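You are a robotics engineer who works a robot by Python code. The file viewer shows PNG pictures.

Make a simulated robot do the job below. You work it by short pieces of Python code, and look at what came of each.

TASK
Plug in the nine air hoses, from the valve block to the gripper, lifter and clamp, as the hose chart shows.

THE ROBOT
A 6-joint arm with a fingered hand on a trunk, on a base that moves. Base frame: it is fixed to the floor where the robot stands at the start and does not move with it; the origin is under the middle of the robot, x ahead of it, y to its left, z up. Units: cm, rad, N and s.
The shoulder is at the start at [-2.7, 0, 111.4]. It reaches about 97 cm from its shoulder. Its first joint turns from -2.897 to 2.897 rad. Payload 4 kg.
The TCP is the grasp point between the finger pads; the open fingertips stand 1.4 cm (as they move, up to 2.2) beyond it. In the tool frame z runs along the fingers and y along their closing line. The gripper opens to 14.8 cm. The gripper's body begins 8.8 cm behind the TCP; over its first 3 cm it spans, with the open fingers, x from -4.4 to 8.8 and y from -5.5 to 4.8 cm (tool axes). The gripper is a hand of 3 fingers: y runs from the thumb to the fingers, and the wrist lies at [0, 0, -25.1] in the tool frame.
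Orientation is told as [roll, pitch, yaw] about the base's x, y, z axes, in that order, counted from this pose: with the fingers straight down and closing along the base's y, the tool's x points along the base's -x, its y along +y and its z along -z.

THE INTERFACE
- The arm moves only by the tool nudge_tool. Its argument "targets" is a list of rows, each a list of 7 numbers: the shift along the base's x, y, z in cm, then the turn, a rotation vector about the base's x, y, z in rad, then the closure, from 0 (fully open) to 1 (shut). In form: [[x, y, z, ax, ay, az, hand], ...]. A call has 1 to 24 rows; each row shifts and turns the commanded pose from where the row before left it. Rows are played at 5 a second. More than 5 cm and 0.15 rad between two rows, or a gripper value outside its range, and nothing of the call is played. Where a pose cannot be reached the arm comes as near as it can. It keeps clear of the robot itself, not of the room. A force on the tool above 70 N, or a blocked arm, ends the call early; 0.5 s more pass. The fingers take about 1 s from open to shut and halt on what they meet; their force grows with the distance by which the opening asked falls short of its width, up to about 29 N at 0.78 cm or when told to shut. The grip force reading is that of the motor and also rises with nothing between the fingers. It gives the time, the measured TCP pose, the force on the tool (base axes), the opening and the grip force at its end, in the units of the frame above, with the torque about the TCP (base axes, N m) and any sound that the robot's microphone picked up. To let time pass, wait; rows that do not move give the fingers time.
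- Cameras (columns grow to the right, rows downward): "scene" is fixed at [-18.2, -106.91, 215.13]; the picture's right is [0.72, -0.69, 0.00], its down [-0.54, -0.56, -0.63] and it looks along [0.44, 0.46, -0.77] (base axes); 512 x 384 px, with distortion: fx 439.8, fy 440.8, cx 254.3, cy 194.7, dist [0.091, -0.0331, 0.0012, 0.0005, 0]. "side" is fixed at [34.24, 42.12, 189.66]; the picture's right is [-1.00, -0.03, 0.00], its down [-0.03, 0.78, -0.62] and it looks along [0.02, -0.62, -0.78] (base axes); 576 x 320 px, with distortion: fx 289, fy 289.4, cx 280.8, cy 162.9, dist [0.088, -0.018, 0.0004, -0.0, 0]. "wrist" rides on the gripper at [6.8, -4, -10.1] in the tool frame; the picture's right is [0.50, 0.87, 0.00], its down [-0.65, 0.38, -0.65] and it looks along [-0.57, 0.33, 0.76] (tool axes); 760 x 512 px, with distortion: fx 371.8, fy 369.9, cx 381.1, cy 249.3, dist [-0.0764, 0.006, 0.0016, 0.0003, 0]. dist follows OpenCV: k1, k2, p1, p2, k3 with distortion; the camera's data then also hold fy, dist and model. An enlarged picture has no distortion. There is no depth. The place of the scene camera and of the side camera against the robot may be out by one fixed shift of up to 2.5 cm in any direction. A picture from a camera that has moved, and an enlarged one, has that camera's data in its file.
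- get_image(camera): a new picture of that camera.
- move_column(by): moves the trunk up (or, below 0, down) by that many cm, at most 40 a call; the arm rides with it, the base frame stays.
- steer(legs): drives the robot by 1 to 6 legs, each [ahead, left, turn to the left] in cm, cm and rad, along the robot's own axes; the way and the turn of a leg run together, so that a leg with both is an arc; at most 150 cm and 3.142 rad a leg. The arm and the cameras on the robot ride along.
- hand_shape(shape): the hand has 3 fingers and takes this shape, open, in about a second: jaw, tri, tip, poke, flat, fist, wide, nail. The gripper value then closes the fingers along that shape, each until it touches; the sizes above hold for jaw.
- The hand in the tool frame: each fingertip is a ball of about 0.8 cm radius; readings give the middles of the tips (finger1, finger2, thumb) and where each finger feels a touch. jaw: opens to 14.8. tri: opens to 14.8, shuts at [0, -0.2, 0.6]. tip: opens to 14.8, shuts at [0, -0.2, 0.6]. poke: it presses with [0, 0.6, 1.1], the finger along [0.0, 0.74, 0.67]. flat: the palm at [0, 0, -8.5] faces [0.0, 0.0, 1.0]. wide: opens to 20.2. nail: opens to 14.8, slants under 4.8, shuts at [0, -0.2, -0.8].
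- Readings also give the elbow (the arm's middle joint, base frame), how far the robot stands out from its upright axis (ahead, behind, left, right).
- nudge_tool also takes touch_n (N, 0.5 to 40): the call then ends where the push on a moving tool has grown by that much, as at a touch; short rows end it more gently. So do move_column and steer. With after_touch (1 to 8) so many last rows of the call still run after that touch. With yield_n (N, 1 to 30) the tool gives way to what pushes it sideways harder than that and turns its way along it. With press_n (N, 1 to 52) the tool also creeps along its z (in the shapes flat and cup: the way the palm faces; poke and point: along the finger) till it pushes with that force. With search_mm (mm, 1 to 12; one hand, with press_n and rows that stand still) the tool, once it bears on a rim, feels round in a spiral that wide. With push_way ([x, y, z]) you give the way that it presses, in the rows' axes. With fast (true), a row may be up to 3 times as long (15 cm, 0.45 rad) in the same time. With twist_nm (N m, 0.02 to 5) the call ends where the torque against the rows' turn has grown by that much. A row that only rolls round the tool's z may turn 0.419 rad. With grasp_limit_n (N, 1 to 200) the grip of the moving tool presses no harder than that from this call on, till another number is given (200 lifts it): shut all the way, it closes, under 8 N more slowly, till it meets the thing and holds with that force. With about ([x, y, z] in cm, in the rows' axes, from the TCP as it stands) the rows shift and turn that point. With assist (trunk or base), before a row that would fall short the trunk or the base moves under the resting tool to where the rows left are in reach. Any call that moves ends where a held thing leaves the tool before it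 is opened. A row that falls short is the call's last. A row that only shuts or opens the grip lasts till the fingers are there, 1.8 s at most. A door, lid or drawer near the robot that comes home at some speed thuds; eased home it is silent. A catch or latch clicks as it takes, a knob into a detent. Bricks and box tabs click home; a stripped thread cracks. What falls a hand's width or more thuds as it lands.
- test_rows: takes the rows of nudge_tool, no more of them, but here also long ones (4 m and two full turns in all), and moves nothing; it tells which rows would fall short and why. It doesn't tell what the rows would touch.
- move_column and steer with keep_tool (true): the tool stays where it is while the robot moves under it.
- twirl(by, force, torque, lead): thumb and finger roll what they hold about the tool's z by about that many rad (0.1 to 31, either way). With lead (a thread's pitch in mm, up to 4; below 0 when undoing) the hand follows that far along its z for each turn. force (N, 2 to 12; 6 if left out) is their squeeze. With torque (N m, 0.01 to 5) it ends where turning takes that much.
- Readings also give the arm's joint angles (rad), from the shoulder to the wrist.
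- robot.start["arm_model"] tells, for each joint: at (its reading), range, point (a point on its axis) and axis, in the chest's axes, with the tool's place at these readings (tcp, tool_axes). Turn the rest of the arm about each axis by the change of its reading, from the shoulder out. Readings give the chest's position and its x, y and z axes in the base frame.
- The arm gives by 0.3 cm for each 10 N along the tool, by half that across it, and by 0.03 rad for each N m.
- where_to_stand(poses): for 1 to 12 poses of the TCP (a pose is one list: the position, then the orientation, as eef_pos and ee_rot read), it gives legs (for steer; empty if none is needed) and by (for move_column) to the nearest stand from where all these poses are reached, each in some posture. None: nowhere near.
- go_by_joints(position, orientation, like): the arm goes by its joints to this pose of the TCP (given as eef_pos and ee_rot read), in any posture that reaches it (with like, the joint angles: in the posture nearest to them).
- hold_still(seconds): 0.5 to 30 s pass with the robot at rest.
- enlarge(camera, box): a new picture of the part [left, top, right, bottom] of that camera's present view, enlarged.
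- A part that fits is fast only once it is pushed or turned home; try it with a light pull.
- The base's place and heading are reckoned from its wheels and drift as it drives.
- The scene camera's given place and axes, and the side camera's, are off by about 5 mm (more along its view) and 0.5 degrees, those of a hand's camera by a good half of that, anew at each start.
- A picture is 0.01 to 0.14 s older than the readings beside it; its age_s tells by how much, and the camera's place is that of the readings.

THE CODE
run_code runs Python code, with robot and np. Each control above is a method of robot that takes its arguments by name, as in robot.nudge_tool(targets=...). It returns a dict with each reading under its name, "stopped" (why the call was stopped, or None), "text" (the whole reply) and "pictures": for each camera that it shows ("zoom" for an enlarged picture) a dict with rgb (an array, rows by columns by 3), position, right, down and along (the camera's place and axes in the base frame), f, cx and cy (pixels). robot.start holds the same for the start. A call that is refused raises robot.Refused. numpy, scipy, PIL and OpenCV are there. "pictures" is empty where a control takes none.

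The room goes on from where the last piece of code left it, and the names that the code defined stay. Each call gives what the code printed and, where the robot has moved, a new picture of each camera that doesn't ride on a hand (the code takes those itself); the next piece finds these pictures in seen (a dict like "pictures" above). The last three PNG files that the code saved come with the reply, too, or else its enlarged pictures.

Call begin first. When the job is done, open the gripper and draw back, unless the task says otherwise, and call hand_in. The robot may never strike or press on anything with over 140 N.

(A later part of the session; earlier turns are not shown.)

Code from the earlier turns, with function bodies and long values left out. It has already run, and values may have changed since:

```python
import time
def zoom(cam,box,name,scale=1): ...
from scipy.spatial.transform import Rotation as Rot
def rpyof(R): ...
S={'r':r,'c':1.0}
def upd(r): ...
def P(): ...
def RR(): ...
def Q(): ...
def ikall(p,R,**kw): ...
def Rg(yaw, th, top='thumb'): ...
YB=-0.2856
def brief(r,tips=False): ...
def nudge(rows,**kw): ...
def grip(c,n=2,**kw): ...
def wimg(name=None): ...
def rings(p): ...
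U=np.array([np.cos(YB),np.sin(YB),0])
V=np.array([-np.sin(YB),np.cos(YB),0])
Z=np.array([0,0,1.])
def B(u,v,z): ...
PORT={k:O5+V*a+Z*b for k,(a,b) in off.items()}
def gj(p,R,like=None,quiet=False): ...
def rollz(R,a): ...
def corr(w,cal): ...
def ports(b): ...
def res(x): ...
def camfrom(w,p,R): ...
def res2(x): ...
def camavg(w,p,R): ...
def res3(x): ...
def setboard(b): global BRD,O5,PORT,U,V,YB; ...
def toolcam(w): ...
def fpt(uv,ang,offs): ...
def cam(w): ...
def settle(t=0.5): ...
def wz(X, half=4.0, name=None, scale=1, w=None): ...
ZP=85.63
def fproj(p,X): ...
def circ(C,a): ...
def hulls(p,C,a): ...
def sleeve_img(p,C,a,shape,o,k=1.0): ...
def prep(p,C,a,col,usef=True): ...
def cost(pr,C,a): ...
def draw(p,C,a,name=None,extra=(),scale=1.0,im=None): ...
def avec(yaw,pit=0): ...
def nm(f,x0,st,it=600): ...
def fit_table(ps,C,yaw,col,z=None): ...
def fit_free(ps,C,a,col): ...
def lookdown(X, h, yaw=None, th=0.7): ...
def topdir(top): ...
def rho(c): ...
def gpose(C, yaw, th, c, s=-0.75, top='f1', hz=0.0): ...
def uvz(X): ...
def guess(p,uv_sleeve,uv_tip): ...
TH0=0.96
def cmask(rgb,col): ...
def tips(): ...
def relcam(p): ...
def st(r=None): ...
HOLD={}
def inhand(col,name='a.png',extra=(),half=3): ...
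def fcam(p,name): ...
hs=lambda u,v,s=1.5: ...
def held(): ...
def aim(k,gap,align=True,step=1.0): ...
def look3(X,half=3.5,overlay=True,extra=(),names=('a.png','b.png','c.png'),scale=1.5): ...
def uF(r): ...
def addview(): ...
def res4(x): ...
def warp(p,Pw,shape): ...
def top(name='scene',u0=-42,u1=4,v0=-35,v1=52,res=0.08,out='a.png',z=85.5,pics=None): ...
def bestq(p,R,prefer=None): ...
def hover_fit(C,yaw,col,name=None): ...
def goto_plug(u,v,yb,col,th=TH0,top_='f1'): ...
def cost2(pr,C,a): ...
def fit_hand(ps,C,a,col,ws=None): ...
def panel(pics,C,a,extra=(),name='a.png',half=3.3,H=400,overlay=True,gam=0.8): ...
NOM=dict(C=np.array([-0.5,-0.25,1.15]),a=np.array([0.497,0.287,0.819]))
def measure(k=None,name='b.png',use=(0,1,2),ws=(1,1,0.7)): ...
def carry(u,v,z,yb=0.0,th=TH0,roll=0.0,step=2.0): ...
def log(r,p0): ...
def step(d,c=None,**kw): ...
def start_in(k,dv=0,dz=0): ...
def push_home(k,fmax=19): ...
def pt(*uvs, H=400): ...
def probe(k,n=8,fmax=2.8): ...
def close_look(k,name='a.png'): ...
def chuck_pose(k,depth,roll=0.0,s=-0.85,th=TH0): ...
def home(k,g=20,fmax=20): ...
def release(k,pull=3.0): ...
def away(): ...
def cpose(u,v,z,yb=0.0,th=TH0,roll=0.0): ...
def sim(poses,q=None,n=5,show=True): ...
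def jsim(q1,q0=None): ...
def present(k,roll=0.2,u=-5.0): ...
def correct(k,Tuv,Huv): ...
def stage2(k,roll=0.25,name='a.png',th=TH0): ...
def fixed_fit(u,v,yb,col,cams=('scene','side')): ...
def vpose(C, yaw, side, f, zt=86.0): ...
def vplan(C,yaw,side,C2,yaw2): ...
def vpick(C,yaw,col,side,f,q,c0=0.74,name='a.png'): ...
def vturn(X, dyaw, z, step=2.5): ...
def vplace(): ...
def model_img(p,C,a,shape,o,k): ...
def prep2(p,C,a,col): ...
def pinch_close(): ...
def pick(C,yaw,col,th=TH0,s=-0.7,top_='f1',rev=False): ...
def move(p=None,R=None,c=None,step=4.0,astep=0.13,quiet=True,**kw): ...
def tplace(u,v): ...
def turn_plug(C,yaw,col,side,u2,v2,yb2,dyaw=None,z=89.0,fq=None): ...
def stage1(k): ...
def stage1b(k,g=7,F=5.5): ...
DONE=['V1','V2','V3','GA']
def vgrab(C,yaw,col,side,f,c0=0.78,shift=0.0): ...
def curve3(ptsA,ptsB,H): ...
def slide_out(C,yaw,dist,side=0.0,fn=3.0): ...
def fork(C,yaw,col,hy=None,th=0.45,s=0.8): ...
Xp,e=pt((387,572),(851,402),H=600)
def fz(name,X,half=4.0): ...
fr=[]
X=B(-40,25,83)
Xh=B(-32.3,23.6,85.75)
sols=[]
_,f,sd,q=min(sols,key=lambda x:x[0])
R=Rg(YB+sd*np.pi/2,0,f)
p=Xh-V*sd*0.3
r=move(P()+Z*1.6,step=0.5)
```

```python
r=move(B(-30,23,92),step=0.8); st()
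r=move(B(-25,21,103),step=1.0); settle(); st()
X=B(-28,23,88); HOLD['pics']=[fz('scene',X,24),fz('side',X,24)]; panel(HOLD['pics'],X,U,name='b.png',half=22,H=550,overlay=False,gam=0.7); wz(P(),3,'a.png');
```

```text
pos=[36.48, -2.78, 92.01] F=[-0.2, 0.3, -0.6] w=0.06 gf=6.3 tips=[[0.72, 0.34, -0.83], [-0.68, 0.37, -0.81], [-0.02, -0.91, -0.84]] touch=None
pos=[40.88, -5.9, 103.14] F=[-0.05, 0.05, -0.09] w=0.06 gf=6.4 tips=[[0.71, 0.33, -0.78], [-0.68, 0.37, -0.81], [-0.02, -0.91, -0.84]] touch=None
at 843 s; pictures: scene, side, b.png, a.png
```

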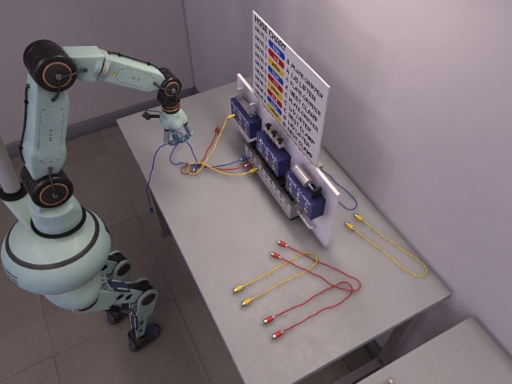

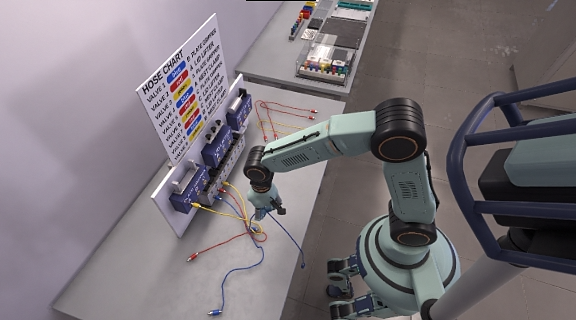

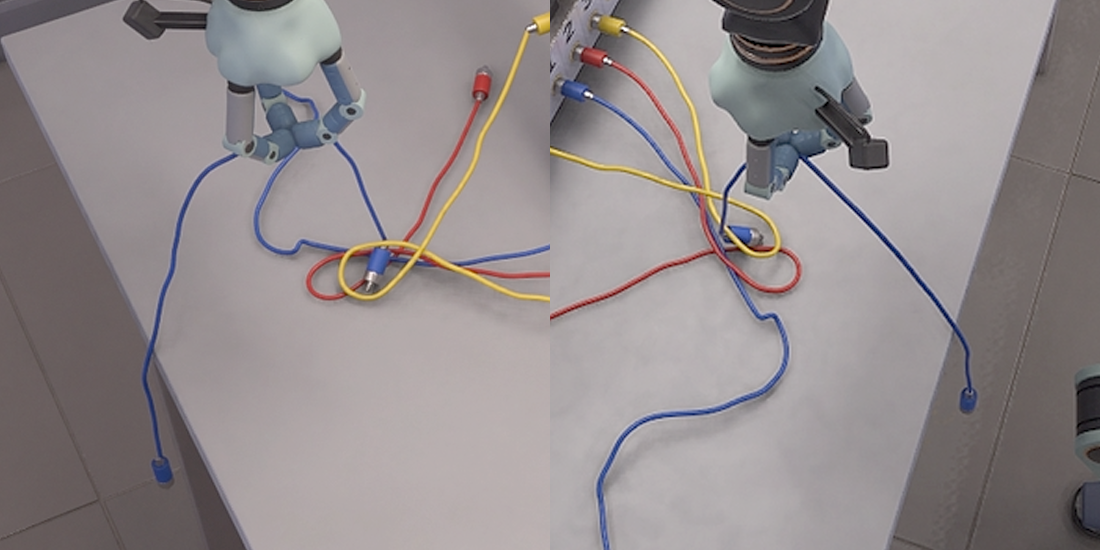

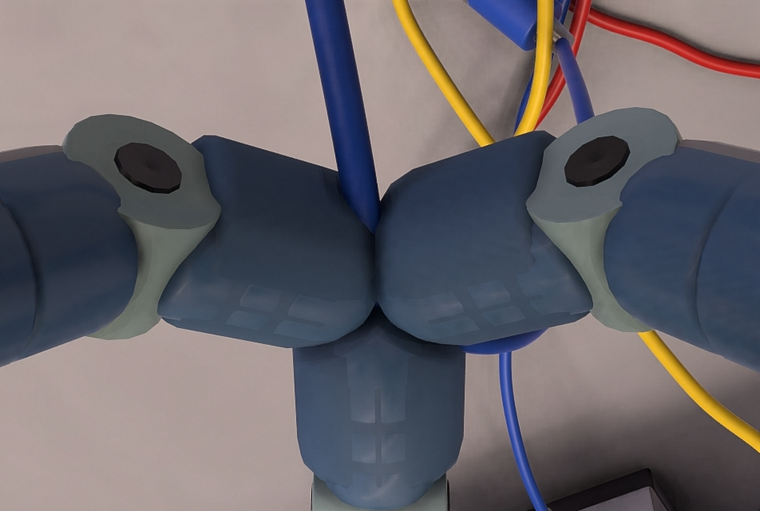

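```python
r=move(B(-25,25,110),step=0.8,touch_n=3); st()
r=move(B(-28,25,122),step=1.0,touch_n=3); st(); r=move(B(-29,24,130),step=1.0,touch_n=3); settle(2); st(); print(Q())
X=B(-28,23,104); HOLD['pics']=[fz('scene',X,30),fz('side',X,30)]; panel(HOLD['pics'],X,U,name='b.png',half=28,H=550,overlay=False,gam=0.7)
```

```text
pos=[41.79, -2.51, 110.13] F=[-0.9, -0.7, 0.3] w=0.06 gf=5.9 tips=[[0.71, 0.33, -0.78], [-0.68, 0.37, -0.81], [-0.02, -0.91, -0.84]] touch=None
pos=[39.08, -1.21, 122.01] F=[0.2, 0.1, -0.1] w=0.05 gf=6.0 tips=[[0.71, 0.33, -0.78], [-0.68, 0.37, -0.81], [-0.02, -0.91, -0.84]] touch=None
pos=[37.9, -1.79, 129.79] F=[0.1, 0.17, -0.1] w=0.05 gf=6.1 tips=[[0.71, 0.33, -0.78], [-0.68, 0.37, -0.81], [-0.02, -0.91, -0.84]] touch=None
[ 0.054 -0.066  0.     1.417  0.012  1.655 -0.284]
at 861 s; pictures: scene, side, b.png
```

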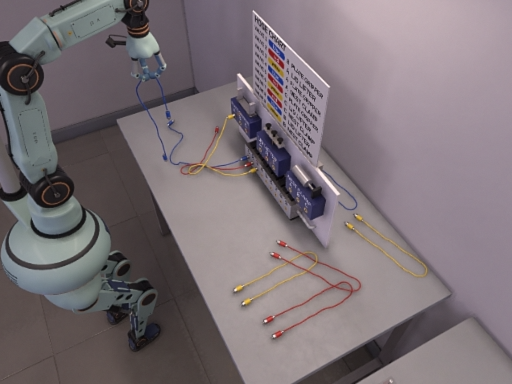

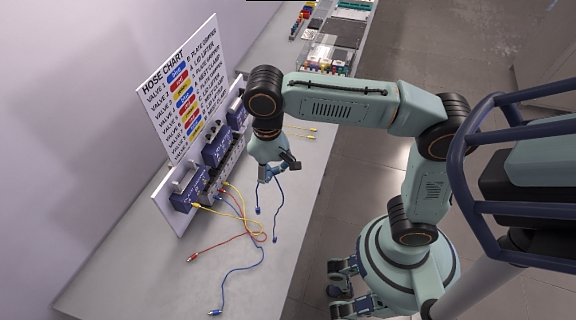

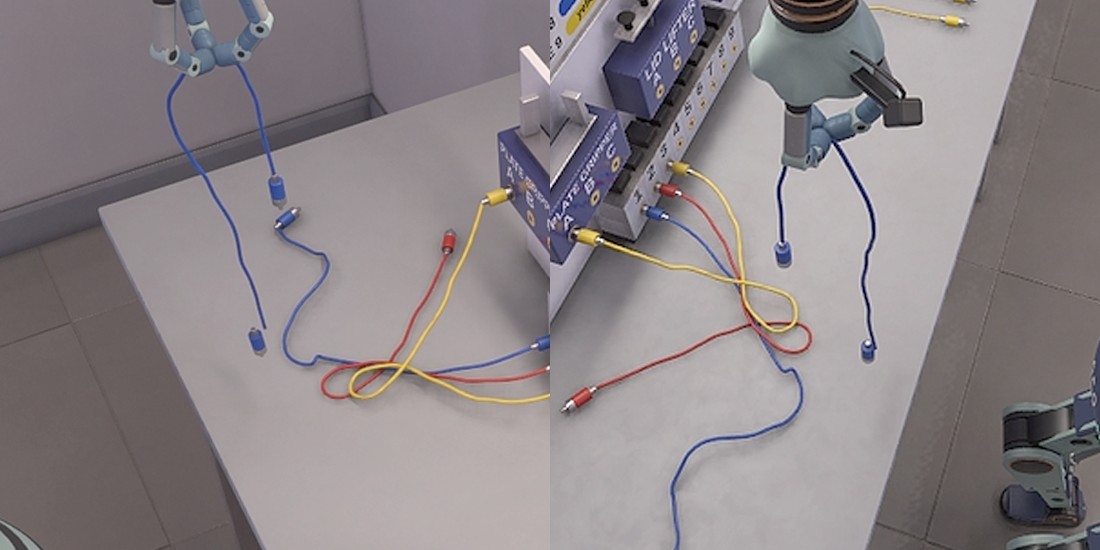

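```python
A1,e1=pt((279,205),(783,268),H=550); A2,e2=pt((259,354),(868,362),H=550); d1=uvz(A1)-uvz(P()); d2=uvz(A2)-uvz(P()); print(d1,e1,d2,e2)
z2=85.2-d2[2]; z1=85.2-d1[2]
move(B(-24-d2[0],-21,P()[2]),step=1.5); settle(3)
move(B(-24-d2[0],-21,z2),step=1.0)
move(B(-9-d1[0],-5,z1),step=1.0); settle(1); st()
move(B(-20,-4,z1-10),step=0.8); move(B(-30,-3,88.5),step=0.8); settle(1)
X=B(-20,-8,86); HOLD['pics']=[fz('scene',X,20),fz('side',X,20)]; panel(HOLD['pics'],X,U,name='a.png',half=18,H=500,overlay=False,gam=0.7)
move(P()-Z*2,step=0.5,touch_n=3); grip(0.75,2); move(P()+Z*8,step=1.5); upd(robot.hand_shape(shape='tip')); S['c']=0; move(P()+Z*8); grip(0.6,1); away()
top('scene',-42,4,-62,55,0.1,'b.png')
```

```text
[  3.718   2.162 -20.136] [0.11, 0.11] [ -3.317   1.039 -38.196] [1.23, 1.23]
pos=[45.17, -34.43, 105.69] F=[0.05, -0.32, -0.18] w=0.05 gf=5.9 tips=[[0.71, 0.33, -0.78], [-0.68, 0.37, -0.81], [-0.02, -0.91, -0.84]] touch=None
at 908 s; pictures: scene, side, a.png, b.png
```

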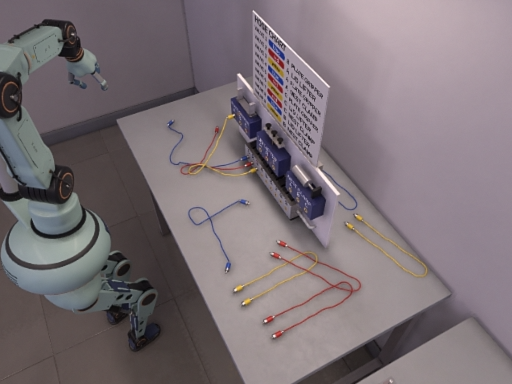

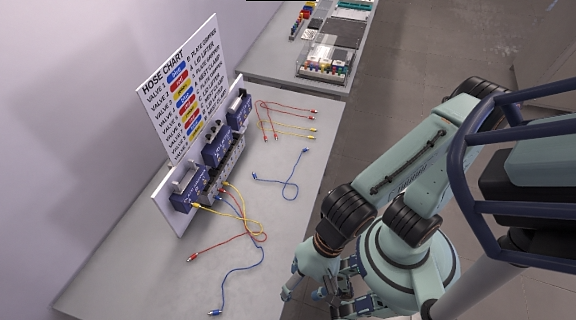

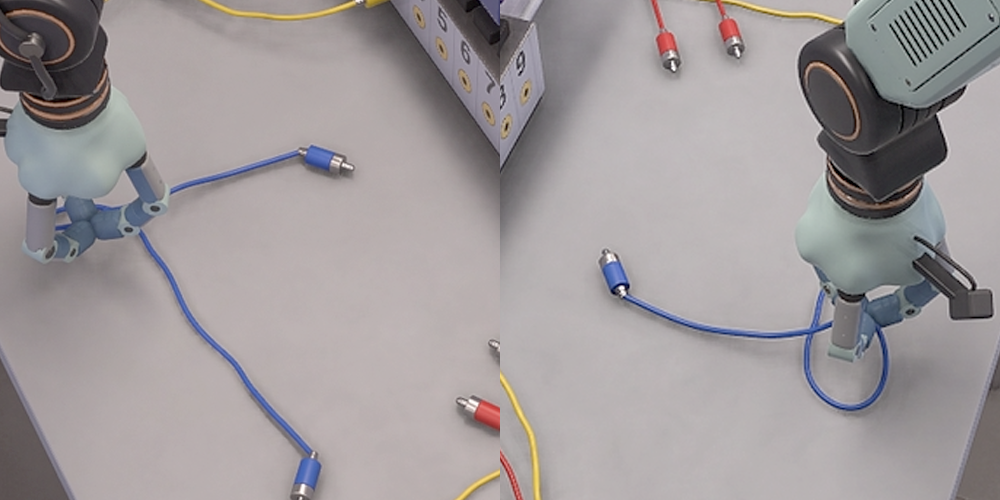

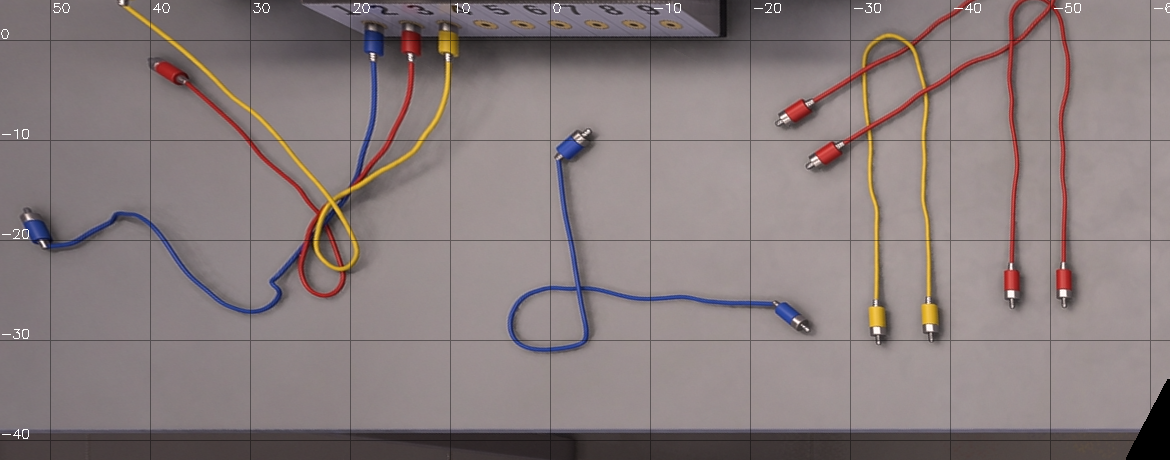

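```python
def pick_ok(C,yaw,col,tries=3,wmin=1.55):
    for t in range(tries):
        res_=pick(C,yaw,col)
        if res_ is None: return False
        C,yaw=res_; r=S['r']; tch=r.get('touch') or [None]*3
        if r['gripper_width']>=wmin and r['finger_force']>2 and tch[1] is not None and tch[2] is not None:
            HOLD.update(C=NOM['C'].copy(),a=NOM['a'].copy()); return True
        print('weak pinch, again'); u,v,_=uvz(C); C,yaw=tplace(u,v)
    return False
def stage1b(k,g=7,F=5.0):
    r=step(-Z*0.03,0.935,grasp_limit_n=g); log(r,HOLD['p0']); last=0
    for i in range(4):
        if -uF(r)[0]>min(F,0.8*r['finger_force']): break
        r=step(U*0.12-Z*0.02); log(r,HOLD['p0']); f=-uF(r)[0]
        if r['stopped'] or f<2 or f<last-0.4: break
        last=f
    measure(k); C,a=held(); panel(HOLD['pics'],C+a*1.6,a,name='a.png',half=2.0,overlay=False,gam=0.6)
    d=uvz(C+a*2.31)-uvz(PORT[k]); return d[0]>0.25 and uF(r)[0]<-3.3
C,yaw=fixed_fit(-10.5,-2.3,-0.8,'b',cams=('scene',))
gj(B(-22,8,112),Rg(YB-0.4,0.7,'f1'),quiet=True)
C,yaw=goto_plug(*uvz(C)[:2],yaw-YB,'b')
if pick_ok(C,yaw,'b'):
    print(Q()); sim([cpose(-10,0,91,-0.4),cpose(-8,3.6,90.5,0,roll=0.2),cpose(-3,3.6,89.2,0,roll=0.25)])
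    carry(-10,0,91,-0.4); carry(-8,3.0,90.5,0,roll=0.2); present('V4')
```

```text
fixed fit [-10.436  -2.464  85.63 ] yaw_b -0.87 err 0.04
q [ 0.303  0.709  0.     2.     1.053 -0.753  0.761]
plug uvz [-10.632  -2.627  85.63 ] yaw_b -0.86 err 0.058
plug uvz [-10.507  -2.566  85.63 ] yaw_b -0.86 err 0.046
touch at tips z [88.574 85.959 85.985] [None, None, [-0.52, -2.26, 1.54]]
pos=[47.55, -32.22, 86.71] F=[1.1, 0.76, 4.22] w=1.32 gf=2.1 tips=[[0.82, 0.45, 0.41], [-1.26, 1.03, 0.53], [0.0, -1.37, 0.46]] touch=[None, [-1.06, 0.48, 0.72], [-0.45, -1.13, 1.03]]
[87.243 85.924 85.893]
pos=[47.62, -32.15, 88.49] F=[0.25, -0.03, -0.23] w=1.2 gf=0.6 tips=[[1.07, 0.64, 0.58], [-1.27, 0.88, 0.76], [0.01, -1.45, 0.61]] touch=[None, [-1.14, 0.27, 0.68], [-0.37, -0.99, 0.7]]
weak pinch, again
pos=[47.67, -32.34, 86.98] F=[-0.3, 0.1, 0.4] w=1.17 gf=0.7 tips=[[1.07, 0.64, 0.58], [-1.35, 1.07, 0.7], [0.01, -1.45, 0.61]] touch=[None, [-1.13, 0.28, 0.75], [-0.4, -1.13, 0.87]] STOP stopped in row 8: the force on the tool changed by as much as was aske
plug uvz [-10.54   -3.015  85.63 ] yaw_b -0.83 err 0.073
touch at tips z [88.495 85.756 85.895] [None, None, [-0.57, -2.2, 1.55]]
pos=[47.21, -32.54, 86.83] F=[0.84, 0.61, 3.94] w=1.68 gf=4.3 tips=[[0.73, 0.49, 0.34], [-1.13, 0.97, 0.49], [-0.07, -1.38, 0.36]] touch=[[0.15, 0.15, 0.74], [-0.98, 0.38, 0.53], [-0.34, -1.2, 0.94]]
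[87.354 86.14  86.012]
pos=[47.31, -32.64, 88.54] F=[0.28, 0.01, -0.01] w=1.42 gf=3.6 tips=[[0.84, 0.46, 0.33], [-1.17, 0.87, 0.64], [0.05, -1.41, 0.6]] touch=[None, [-1.06, 0.27, 0.6], [-0.25, -0.99, 0.65]]
weak pinch, again
pos=[47.15, -32.42, 86.8] F=[0.5, 0.5, 0.6] w=1.45 gf=3.0 tips=[[0.84, 0.46, 0.33], [-1.17, 0.87, 0.64], [-0.02, -1.46, 0.47]] touch=[None, [-1.01, 0.33, 0.6], [-0.5, -1.16, 0.78]] STOP stopped in row 8: the force on the tool changed by as much as was aske
plug uvz [-10.862  -3.086  85.63 ] yaw_b -0.78 err 0.075
touch at tips z [88.595 85.909 85.959] [None, None, [-0.52, -2.31, 1.54]]
pos=[46.98, -32.6, 86.72] F=[0.88, 1.34, 5.1] w=1.49 gf=4.5 tips=[[0.8, 0.5, 0.3], [-1.18, 0.98, 0.55], [0.09, -1.24, 0.49]] touch=[None, [-0.99, 0.53, 0.61], [-0.37, -1.07, 1.01]]
[87.322 85.967 85.996]
pos=[46.96, -32.54, 88.44] F=[-0.24, -0.09, -0.03] w=1.4 gf=2.9 tips=[[0.91, 0.51, 0.35], [-1.2, 0.87, 0.57], [-0.01, -1.51, 0.64]] touch=[None, [-0.96, 0.41, 0.55], [-0.33, -1.0, 0.66]]
weak pinch, again
pos=[47.04, -32.53, 86.81] F=[0.6, 0.6, 0.9] w=1.51 gf=3.0 tips=[[0.91, 0.51, 0.35], [-1.26, 1.01, 0.48], [-0.05, -1.39, 0.48]] touch=[None, [-0.94, 0.47, 0.6], [-0.41, -0.98, 0.75]] STOP stopped in row 8: the force on the tool changed by as much as was aske
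at 966 s; pictures: scene, side, a.png
```

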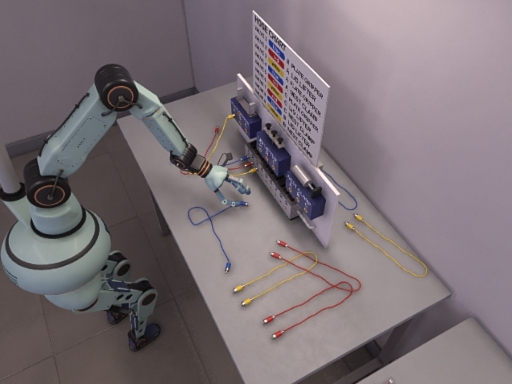

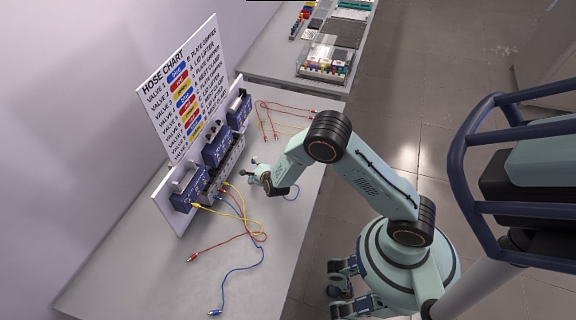

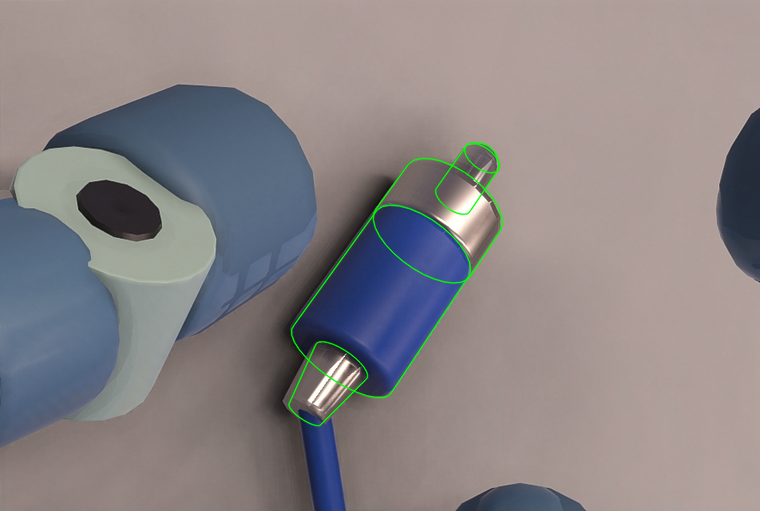

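```python
def slope():
    r=S['r']; tch=r.get('touch') or [None]*3
    if tch[1] is None or tch[2] is None: return None
    o=[RR()@(np.array(tch[i])-r['fingertips'][i]) for i in (1,2)]
    return round(float(np.degrees(np.mean([np.arcsin(-x[2]/np.linalg.norm(x)) for x in o]))))
def pick_ok(C,yaw,col,tries=3):
    for t in range(tries):
        res_=pick(C,yaw,col)
        if res_ is None: return False
        C,yaw=res_; r=S['r']; sl=slope(); print('slope',sl)
        if r['finger_force']>2.2 and sl is not None and sl<24:
            HOLD.update(C=NOM['C'].copy(),a=NOM['a'].copy()); return True
        print('weak pinch, again'); u,v,_=uvz(C); C,yaw=tplace(u,v)
    return False
C,yaw,e=hover_fit(B(-10.8,-3.1,ZP),YB-0.78,'b')
if pick_ok(C,yaw,'b'):
    print(Q())
    carry(-10,0,91,-0.4); carry(-8,3.0,90.5,0,roll=0.2); present('V4')
```

```text
plug uvz [-10.849  -3.261  85.63 ] yaw_b -0.72 err 0.069
plug uvz [-10.982  -3.251  85.63 ] yaw_b -0.74 err 0.075
touch at tips z [88.667 85.895 86.004] [None, None, [-0.5, -2.3, 1.52]]
pos=[46.98, -32.81, 86.71] F=[1.15, 1.11, 5.36] w=1.9 gf=4.3 tips=[[1.14, 0.61, 0.3], [-1.29, 0.88, 0.48], [0.04, -1.5, 0.35]] touch=[None, [-1.04, 0.27, 0.55], [-0.32, -1.31, 1.03]]
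[87.602 85.873 85.929]
pos=[46.9, -32.84, 88.7] F=[0.09, 0.04, -0.21] w=1.69 gf=2.8 tips=[[1.08, 0.55, 0.55], [-1.35, 0.76, 0.55], [-0.03, -1.58, 0.65]] touch=[None, [-1.04, 0.1, 0.57], [-0.4, -1.14, 0.68]]
slope 7
[ 0.363  0.648  0.     2.089  0.813 -0.726  0.852]
hand [-0.457 -0.256  1.104] [0.527 0.283 0.802] yaw_b 0.015 pitch 0.035 err [0.019, 0.079, 0.041] tip-port [-2.749  0.117  0.173]
pos=[56.5, -28.98, 90.22] F=[-0.1, -0.23, -0.46] w=1.67 gf=3.6 tips=[[1.01, 0.57, 0.42], [-1.32, 0.84, 0.58], [0.02, -1.52, 0.61]] touch=[None, [-1.03, 0.25, 0.5], [-0.41, -0.98, 0.68]]
[ 0.578  0.672  0.     1.929 -0.689 -0.616  1.705]
hand [-0.549 -0.254  1.081] [0.524 0.252 0.814] yaw_b 0.027 pitch -0.017 err [0.037, 0.053, 0.091] tip-port [-0.507  0.159 -0.075]
at 985 s; pictures: scene, side, b.png, a.png
```

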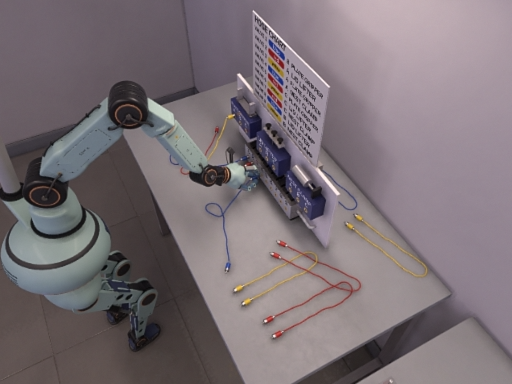

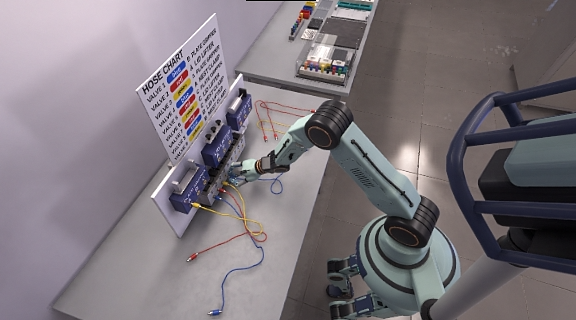

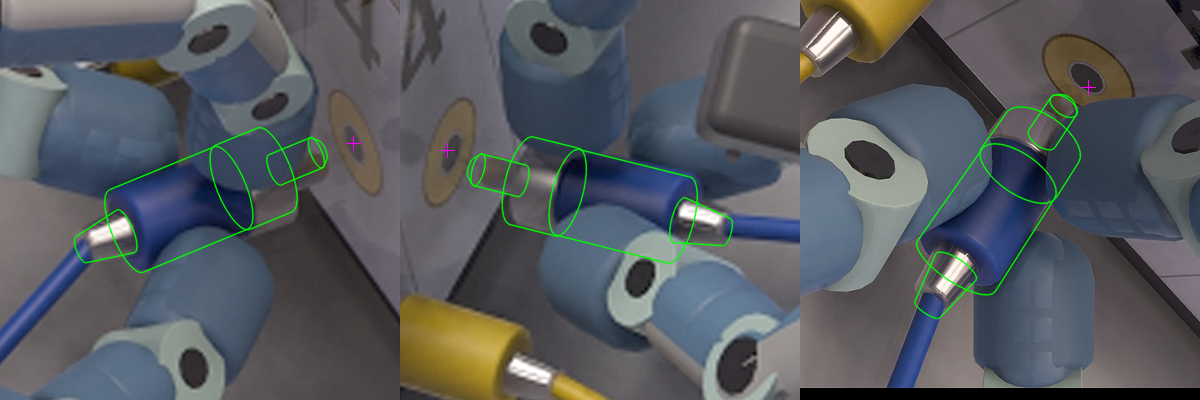

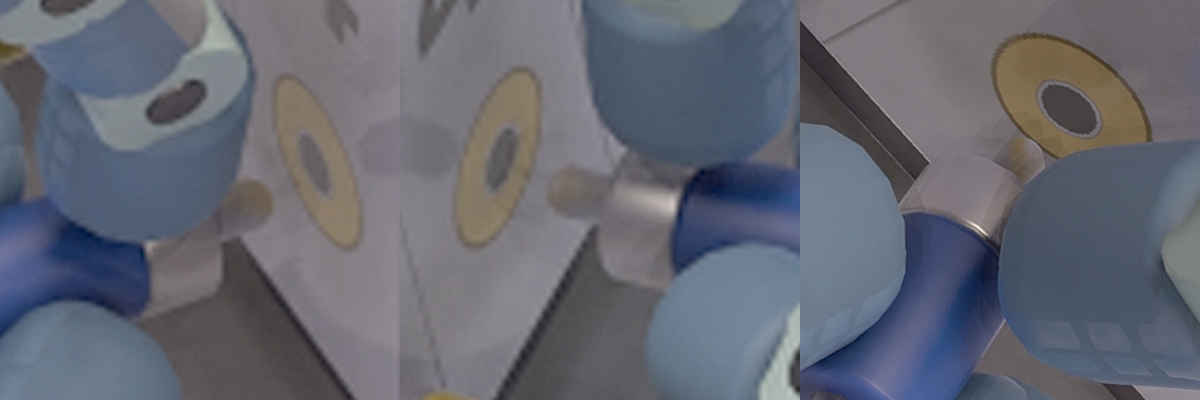

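```python
correct('V4',[(268,201),(550,189)],[(316,162),(503,158)])
ok=stage1('V4'); print(ok)
if ok: print(stage2('V4',roll=0.25))
```

```text
tip-hole [-0.507  0.016 -0.308] [0.03, 0.03] [0.06, 0.06] hole-port [-0.026 -0.005 -0.03 ] fit [-0.507  0.159 -0.075]
 d [ 0.878 -0.248  0.03 ] F [-3.2  0.2  0.3] gf 4.9 w 1.71 -TT  
hand [-0.448 -0.414  0.821] [0.549 0.21  0.809] yaw_b 0.075 pitch -0.003 err [0.023, 0.045, 0.073] tip-port [0.235 0.021 0.564]
not in
False
at 990 s; pictures: scene, side, b.png, a.png
```

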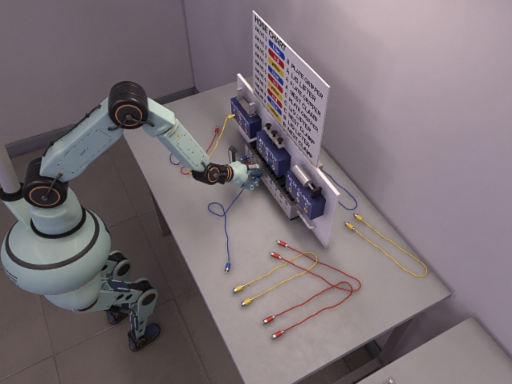

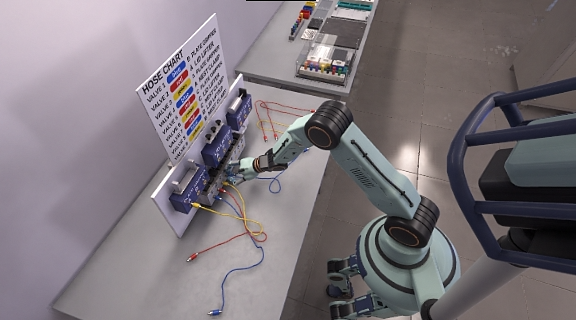

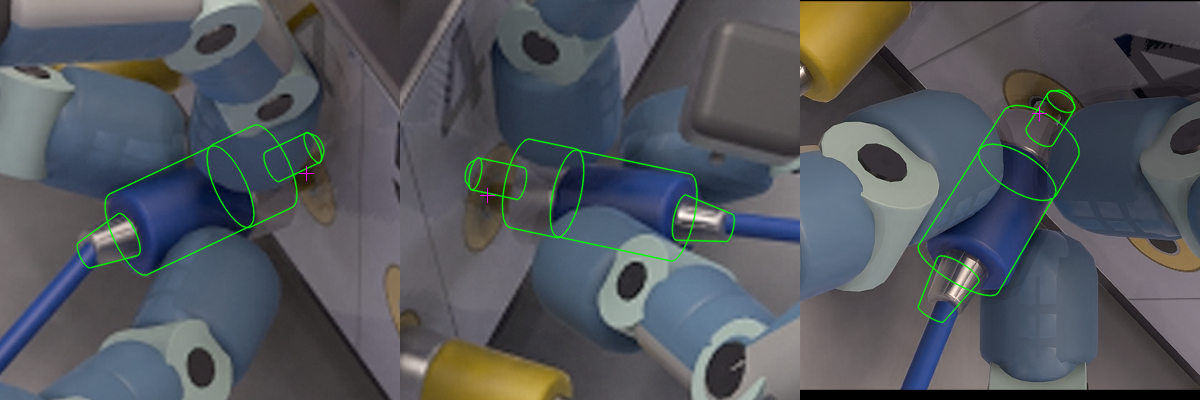

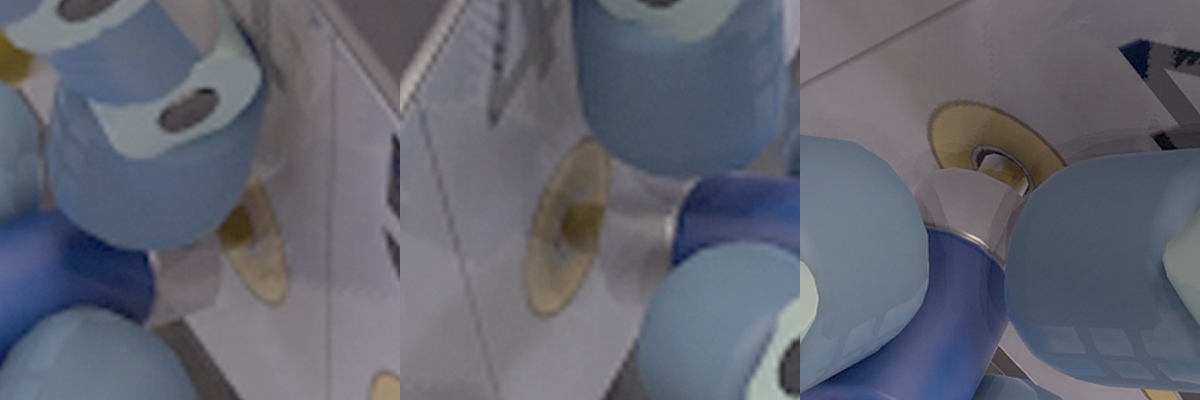

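```python
def stage1(k):
    p0=P().copy(); HOLD['p0']=p0
    for i in range(7):
        r=step(U*0.17-Z*0.015)
        if uF(r)[0]<-2.4 or r['stopped']: break
    log(r,p0); measure(k); C,a=held(); d=uvz(C+a*2.31)-uvz(PORT[k])
    if d[0]<0.12 or np.hypot(d[1],d[2]-0.3)>0.42: 
        print('not in'); panel(HOLD['pics'],C+a*1.6,a,name='a.png',half=2.0,overlay=False,gam=0.6); return False
    return stage1b(k)
step(-Z*0.12); ok=stage1b('V4'); print(ok)
if ok: print(stage2('V4',roll=0.25))
```

```text
d [ 0.723 -0.044 -0.13 ] F [-2.9 -0.2  0.3] gf 6.7 w 1.55 -TT  
 d [ 0.754 -0.181 -0.19 ] F [-4.3 -0.6  0.6] gf 7.2 w 1.56 -TT  
 d [ 0.876 -0.207 -0.12 ] F [-6.5  0.3  0.9] gf 7.0 w 1.56 -TT  
hand [-0.358 -0.228  0.777] [0.609 0.264 0.747] yaw_b 0.040 pitch 0.089 err [0.033, 0.035, 0.043] tip-port [ 0.29  -0.165  0.761]
True
 d [ 0.753 -0.212 -0.1  ] F [-2.5 -0.2  0. ] gf 6.8 w 1.55 -TT  
 d [ 0.448 -0.137 -0.29 ] F [-0.1 -0.  -0.2] gf 0.1 w 2.57   
loose [ 0.199  0.103 -0.029] yaw_b 0.108 pitch 0.236 [0.038, 0.036, 0.045]
check
False
at 996 s; pictures: scene, side, b.png, a.png
```

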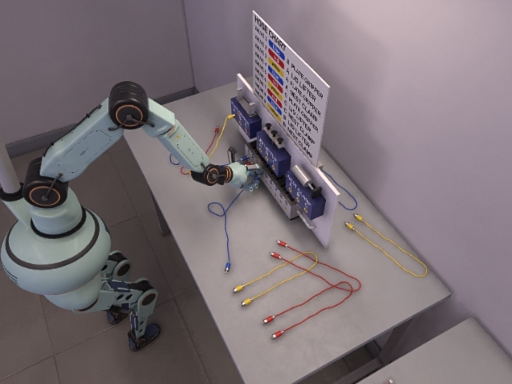

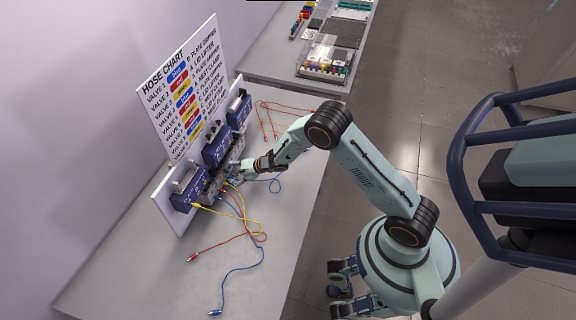

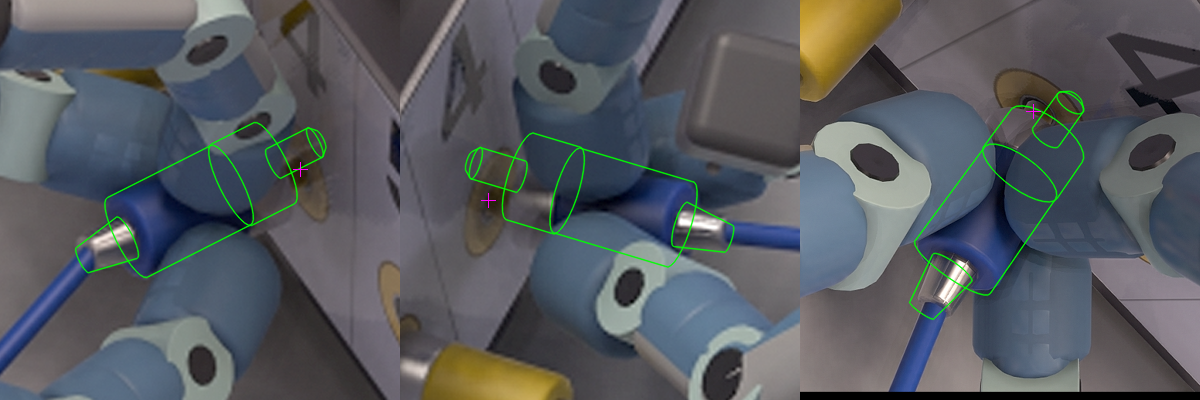

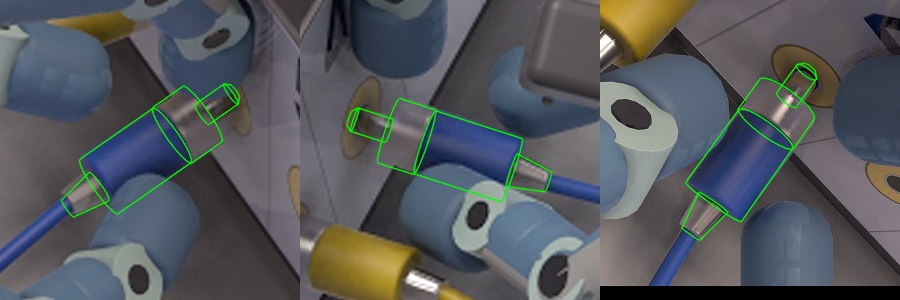

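```python
def rot_between(a,b):
    ax=np.cross(a,b); s=np.linalg.norm(ax)
    return np.eye(3) if s<1e-6 else Rot.from_rotvec(ax/s*np.arcsin(min(s,1))).as_matrix()
def regrasp(k,C,a,roll=0.25,th=TH0):
    # chuck on the plug as it hangs, then level it about the port
    depth=np.clip((C+a*2.31-PORT[k])@U,0.15,0.6); p,R=chuck_pose(k,depth,roll,th=th); C0=PORT[k]-U*(2.31-depth)
    lat=(C-PORT[k])-U*((C-PORT[k])@U); a2=U*(2.31-depth)-lat*0.5; a2=a2/np.linalg.norm(a2); a2=(a2+a)/np.linalg.norm(a2+a)
    Ro=rot_between(U,a2); Cn=C0+lat*0.85; sag=np.arccos(min(1,a2@U))
    if sag<0.1: r=move(p+lat*0.7,R,step=0.3,astep=0.04,touch_n=3.5); return not r['stopped']
    r=move(Cn+Ro@(p-C0),Ro@R,step=0.3,astep=0.05,touch_n=3.5)
    if r['stopped']: return False
    grip(1.0,3,grasp_limit_n=6); st()
    r=move(p+U*0.05,R,step=0.15,astep=0.04); settle(); print('levelled',uF(S['r'])); return True
def stage2(k,roll=0.25,name='a.png',th=TH0):
    F=uF(S['r'])[0]; r=step(U*F*0.03); log(r,HOLD['p0'])
    grip(0.86,1); r=step(-U*0.4,0.825); settle()
    return stage3(k,roll,name,th)
def stage3(k,roll=0.25,name='a.png',th=TH0):
    Cs=PORT[k]-U*1.9-Z*0.15; pics=[fz('scene',Cs,4.2),fz('side',Cs,4.2),relcam(wz(Cs,3.2))]; HOLD['pics']=pics
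    C,a,e=fit_hand(pics,Cs,avec(YB,0.1),HOLD['col'],[1,1,.7]); d=uvz(C+a*2.31)-uvz(PORT[k])
    print('loose',d,'yaw_b %.3f pitch %.3f'%(np.arctan2(a@V,a@U),np.arcsin(a[2])),e); panel(pics,C,a,name=name,H=300)
    if d[0]<0.1 or np.hypot(d[1],d[2])>0.45 or a@U<0.92 or max(e)==0: print('check'); return False
    if not regrasp(k,C,a,roll,th): return False
    ok=home(k,fmax=24)
    if ok: release(k); DONE.append(k)
    return ok
def home(k,g=20,fmax=20):
    p0=P().copy(); HOLD['p0']=p0
    r=grip(1.0,3,grasp_limit_n=6); r=step([0,0,0],1.0,grasp_limit_n=g); log(r,p0); snap='heard' in r
    for i in range(14):
        F=uF(r); side=np.clip(F[1]*0.02,-.06,.06)*V+np.clip((F[2]+0.1*F[0])*0.02,-.06,.06)*Z
        r=step(U*0.2+side); 
        if 'heard' in r: snap=True; log(r,p0)
        if uF(r)[0]<-(12 if snap else fmax) or r['stopped'] or (P()-p0)@U>1.45: break
    log(r,p0); return snap
print(stage3('V4',roll=0.25))
```

```text
loose [0.186 0.125 0.003] yaw_b 0.118 pitch 0.242 [0.04, 0.033, 0.049]
pos=[56.72, -29.39, 89.02] F=[-0.39, -0.1, 0.13] w=1.34 gf=4.7 tips=[[1.06, 0.7, 0.61], [-1.32, 0.87, 0.58], [-0.01, -1.32, 0.65]] touch=[[0.82, 0.46, 1.15], [-1.09, 0.46, 0.53], [-0.19, -0.86, 0.52]]
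levelled [-0.189 -0.934  2.51 ]
 d [-0.009 -0.076  0.07 ] F [ 0.1 -1.8  4.2] gf 19.8 w 1.3 TTT  
 d [ 1.26  -0.091  0.53 ] F [-17.5   0.5   3.6] gf 20.3 w 1.41 TTT  snap
 d [ 1.26  -0.091  0.53 ] F [-17.5   0.5   3.6] gf 20.3 w 1.41 TTT  snap
pull test d [ 1.054 -0.101  0.27 ] F [ 5.3  0.9 -1.1] gf 20.2 w 1.31 TTT  
 d [-0.203 -0.228  0.88 ] F [ 0.2 -0.6  0.6] gf 0.0 w 2.73   
 d [-2.714 -0.314  4.78 ] F [-0.5  0.2 -0.2] gf 0.0 w 2.97   
True
at 1017 s; pictures: scene, side, a.png, c.png
```

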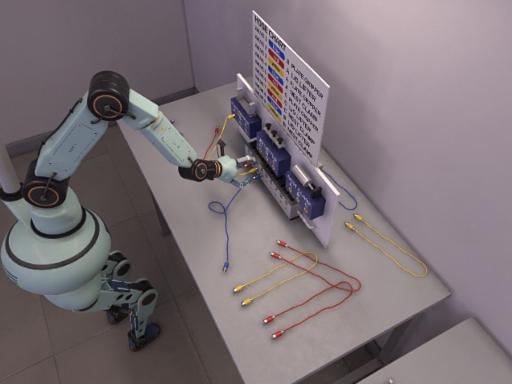

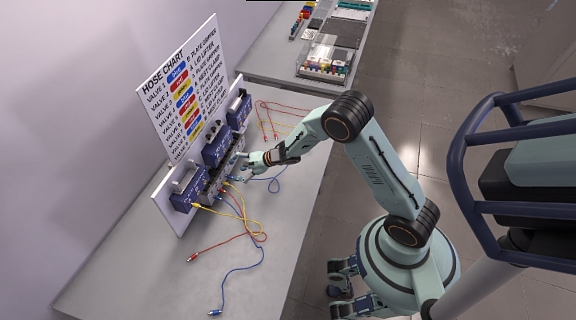

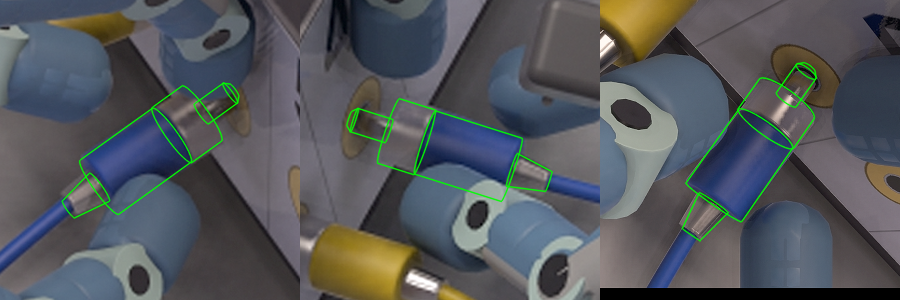

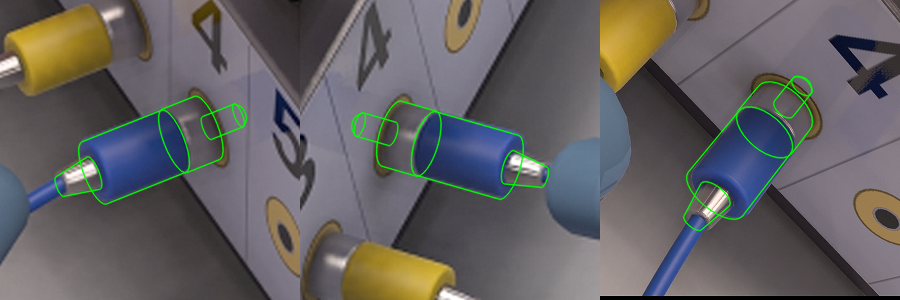

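```python
import inspect
away()
top('scene',-42,4,-62,55,0.1,'a.png')
```

```text
at 1021 s; pictures: scene, side, a.png
```

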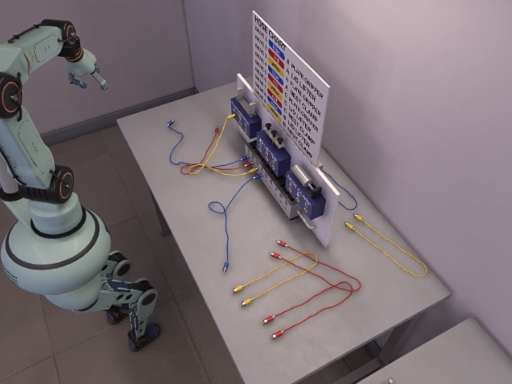

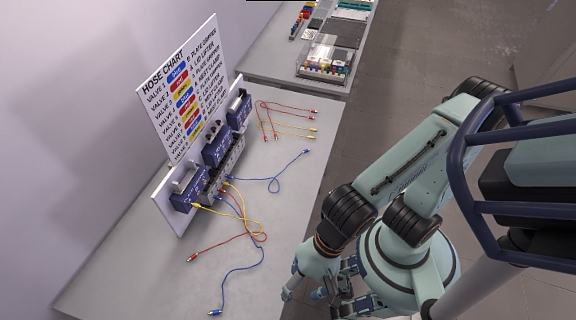

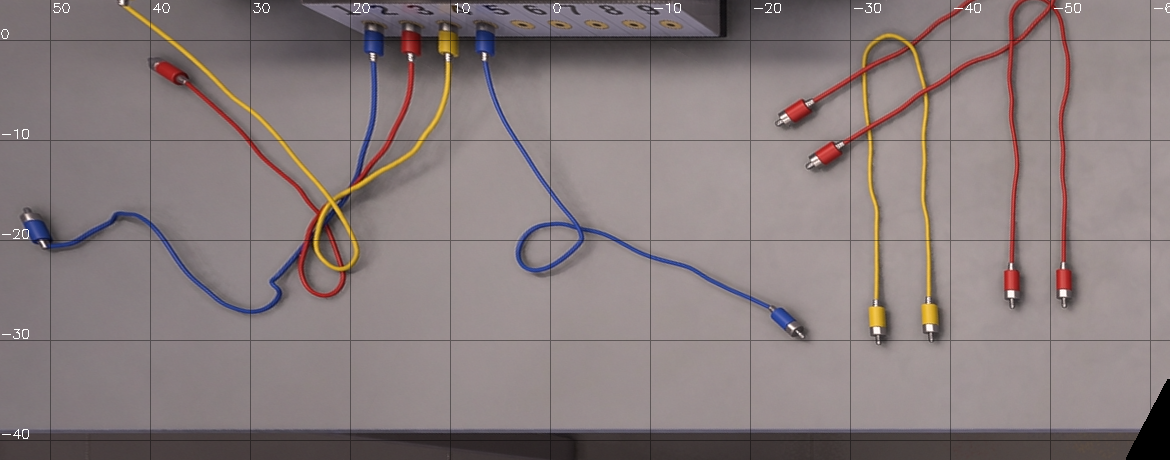

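```python
zoom('scene',[260,230,380,320],'a.png')
zoom('side',[245,90,325,150],'b.png')
zoom('scene',[300,150,440,290],'c.png')
```

```text
at 1021 s; pictures: a.png, b.png, c.png
```

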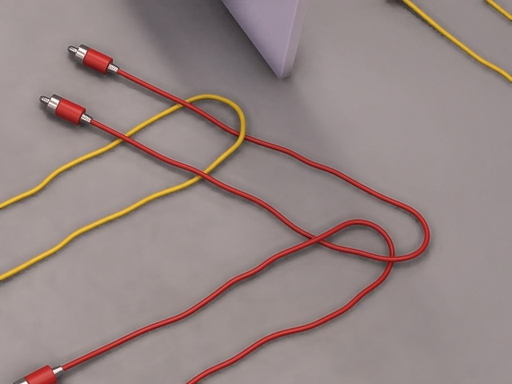

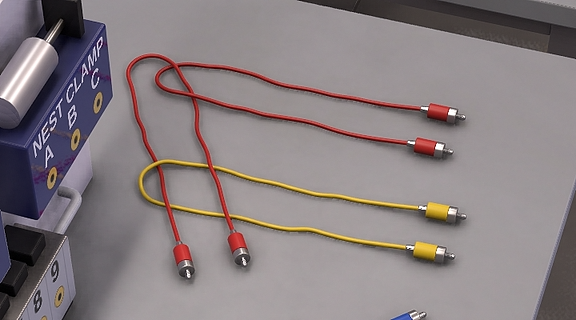

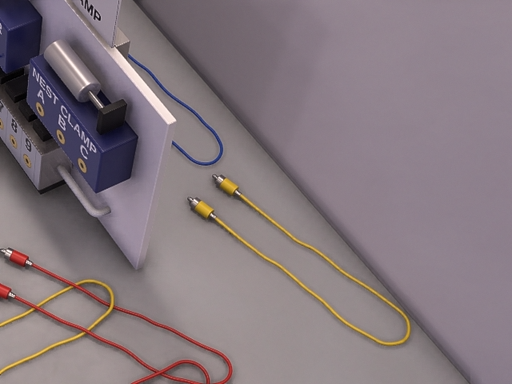

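```python
zoom('scene',[280,245,328,281],'a.png')
zoom('scene',[324,272,364,302],'b.png')
zoom('side',[258,96,288,136],'c.png')
```

```text
at 1021 s; pictures: a.png, b.png, c.png
```

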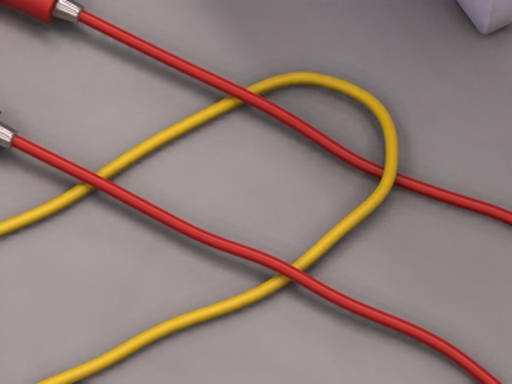

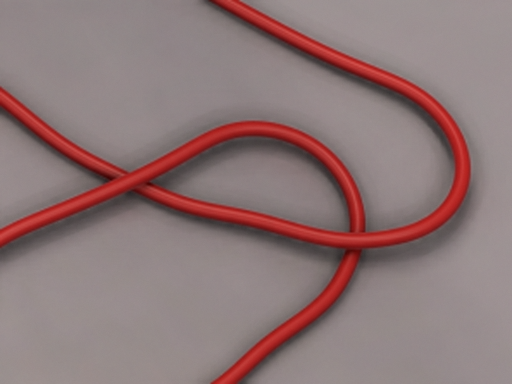

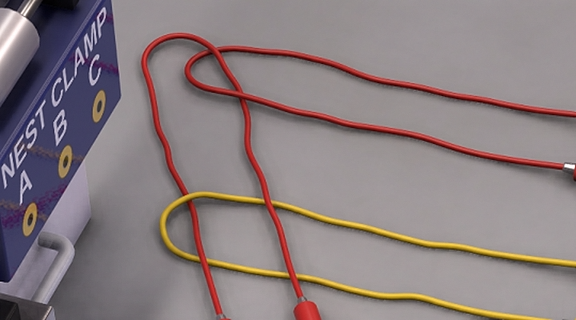

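```python
r=S['r']; print({k:r[k] for k in r if k not in('pictures','text')})
for nm,(u,v,yb) in dict(F=(-7,-24,2.1),N=(-11.5,-27.5,2.1),Y=(-28,-33,3.14),R3=(-24,-46,3.14)).items():
    C=B(u,v,ZP); p,R=vpose(C,YB+yb,1,'f1'); print(nm,C,len(ikall(p,R)),len(ikall(p+Z*8,R)))
```

```text
{'stopped': None, 't': 1021.0, 'eef_pos': [29.96, 22.12, 120.08], 'ee_rot': [0.209, 0.345, -1.883], 'force': [-0.6, 0.5, -0.4], 'moment': [0.02, -0.03, 0.01], 'gripper_width': 5.69, 'finger_force': 0.1, 'shape': 'tip', 'fingertips': [[3.21, 1.77, 0.64], [-3.01, 1.83, 0.59], [0.02, -3.65, 0.6]], 'joint angles': [-0.66, -0.34, 0.0, 2.066, -0.084, 0.904, 1.025], 'elbow': [-4.61, -5.23, 148.5], 'trunk travel left (down, up)': [-26.4, 5.2], 'robot x, y, heading': [-0.39, -0.15, 0.002], 'stands out': [34.6, 28.5, 36.0, 26.0], 'chest position': [-5.63, -0.02, 111.82], 'chest axes': [[0.9898, 0.0, -0.1427], [0.0, 1.0, 0.0], [0.1427, 0.0, 0.9898]]}
F [ 45.055 -54.29   85.63 ] 0 0
N [ 39.738 -56.348  85.63 ] 1 1
Y [ 22.353 -56.868  85.63 ] 1 1
R3 [ 22.444 -70.47   85.63 ] 0 0
at 1021 s; pictures: none, as the robot has not moved
```

```python
top('scene',-50,50,-100,70,0.16,'a.png',z=85.1)
top('side',-50,50,-100,70,0.16,'b.png',z=85.1)
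for nm,(u,v,th,yb) in dict(Fv=(-7,-24,0,0),Y3a=(18,-29,0,0),Y3b=(18,-29,0.5,0.5),Y3l=(23,-46,0.7,0.1),B3l=(24,-23,0.0,0.3),B3t=(24,-23,0.5,0.5)).items():
    p=B(u,v,86.5); R=Rg(YB+yb,th,'f1')
    r=robot.where_to_stand(poses=[list(p)+list(rpyof(R))]); print(nm,r['text'][:300])
```

```text
Fv legs: [[15.0, -7.5, 0.0]]
by: 0.0
Y3a legs: [[22.5, -45.0, 0.0]]
by: -20.0
Y3b legs: [[30.0, -22.5, 0.0]]
by: -20.0
Y3l legs: [[22.5, -37.5, 0.0]]
by: -20.0
B3l legs: [[30.0, -37.5, 0.0], [0.0, 0.0, 0.262]]
by: -20.0
B3t legs: [[30.0, -22.5, 0.0]]
by: -20.0
at 1021 s; pictures: scene, side, a.png, b.png
```

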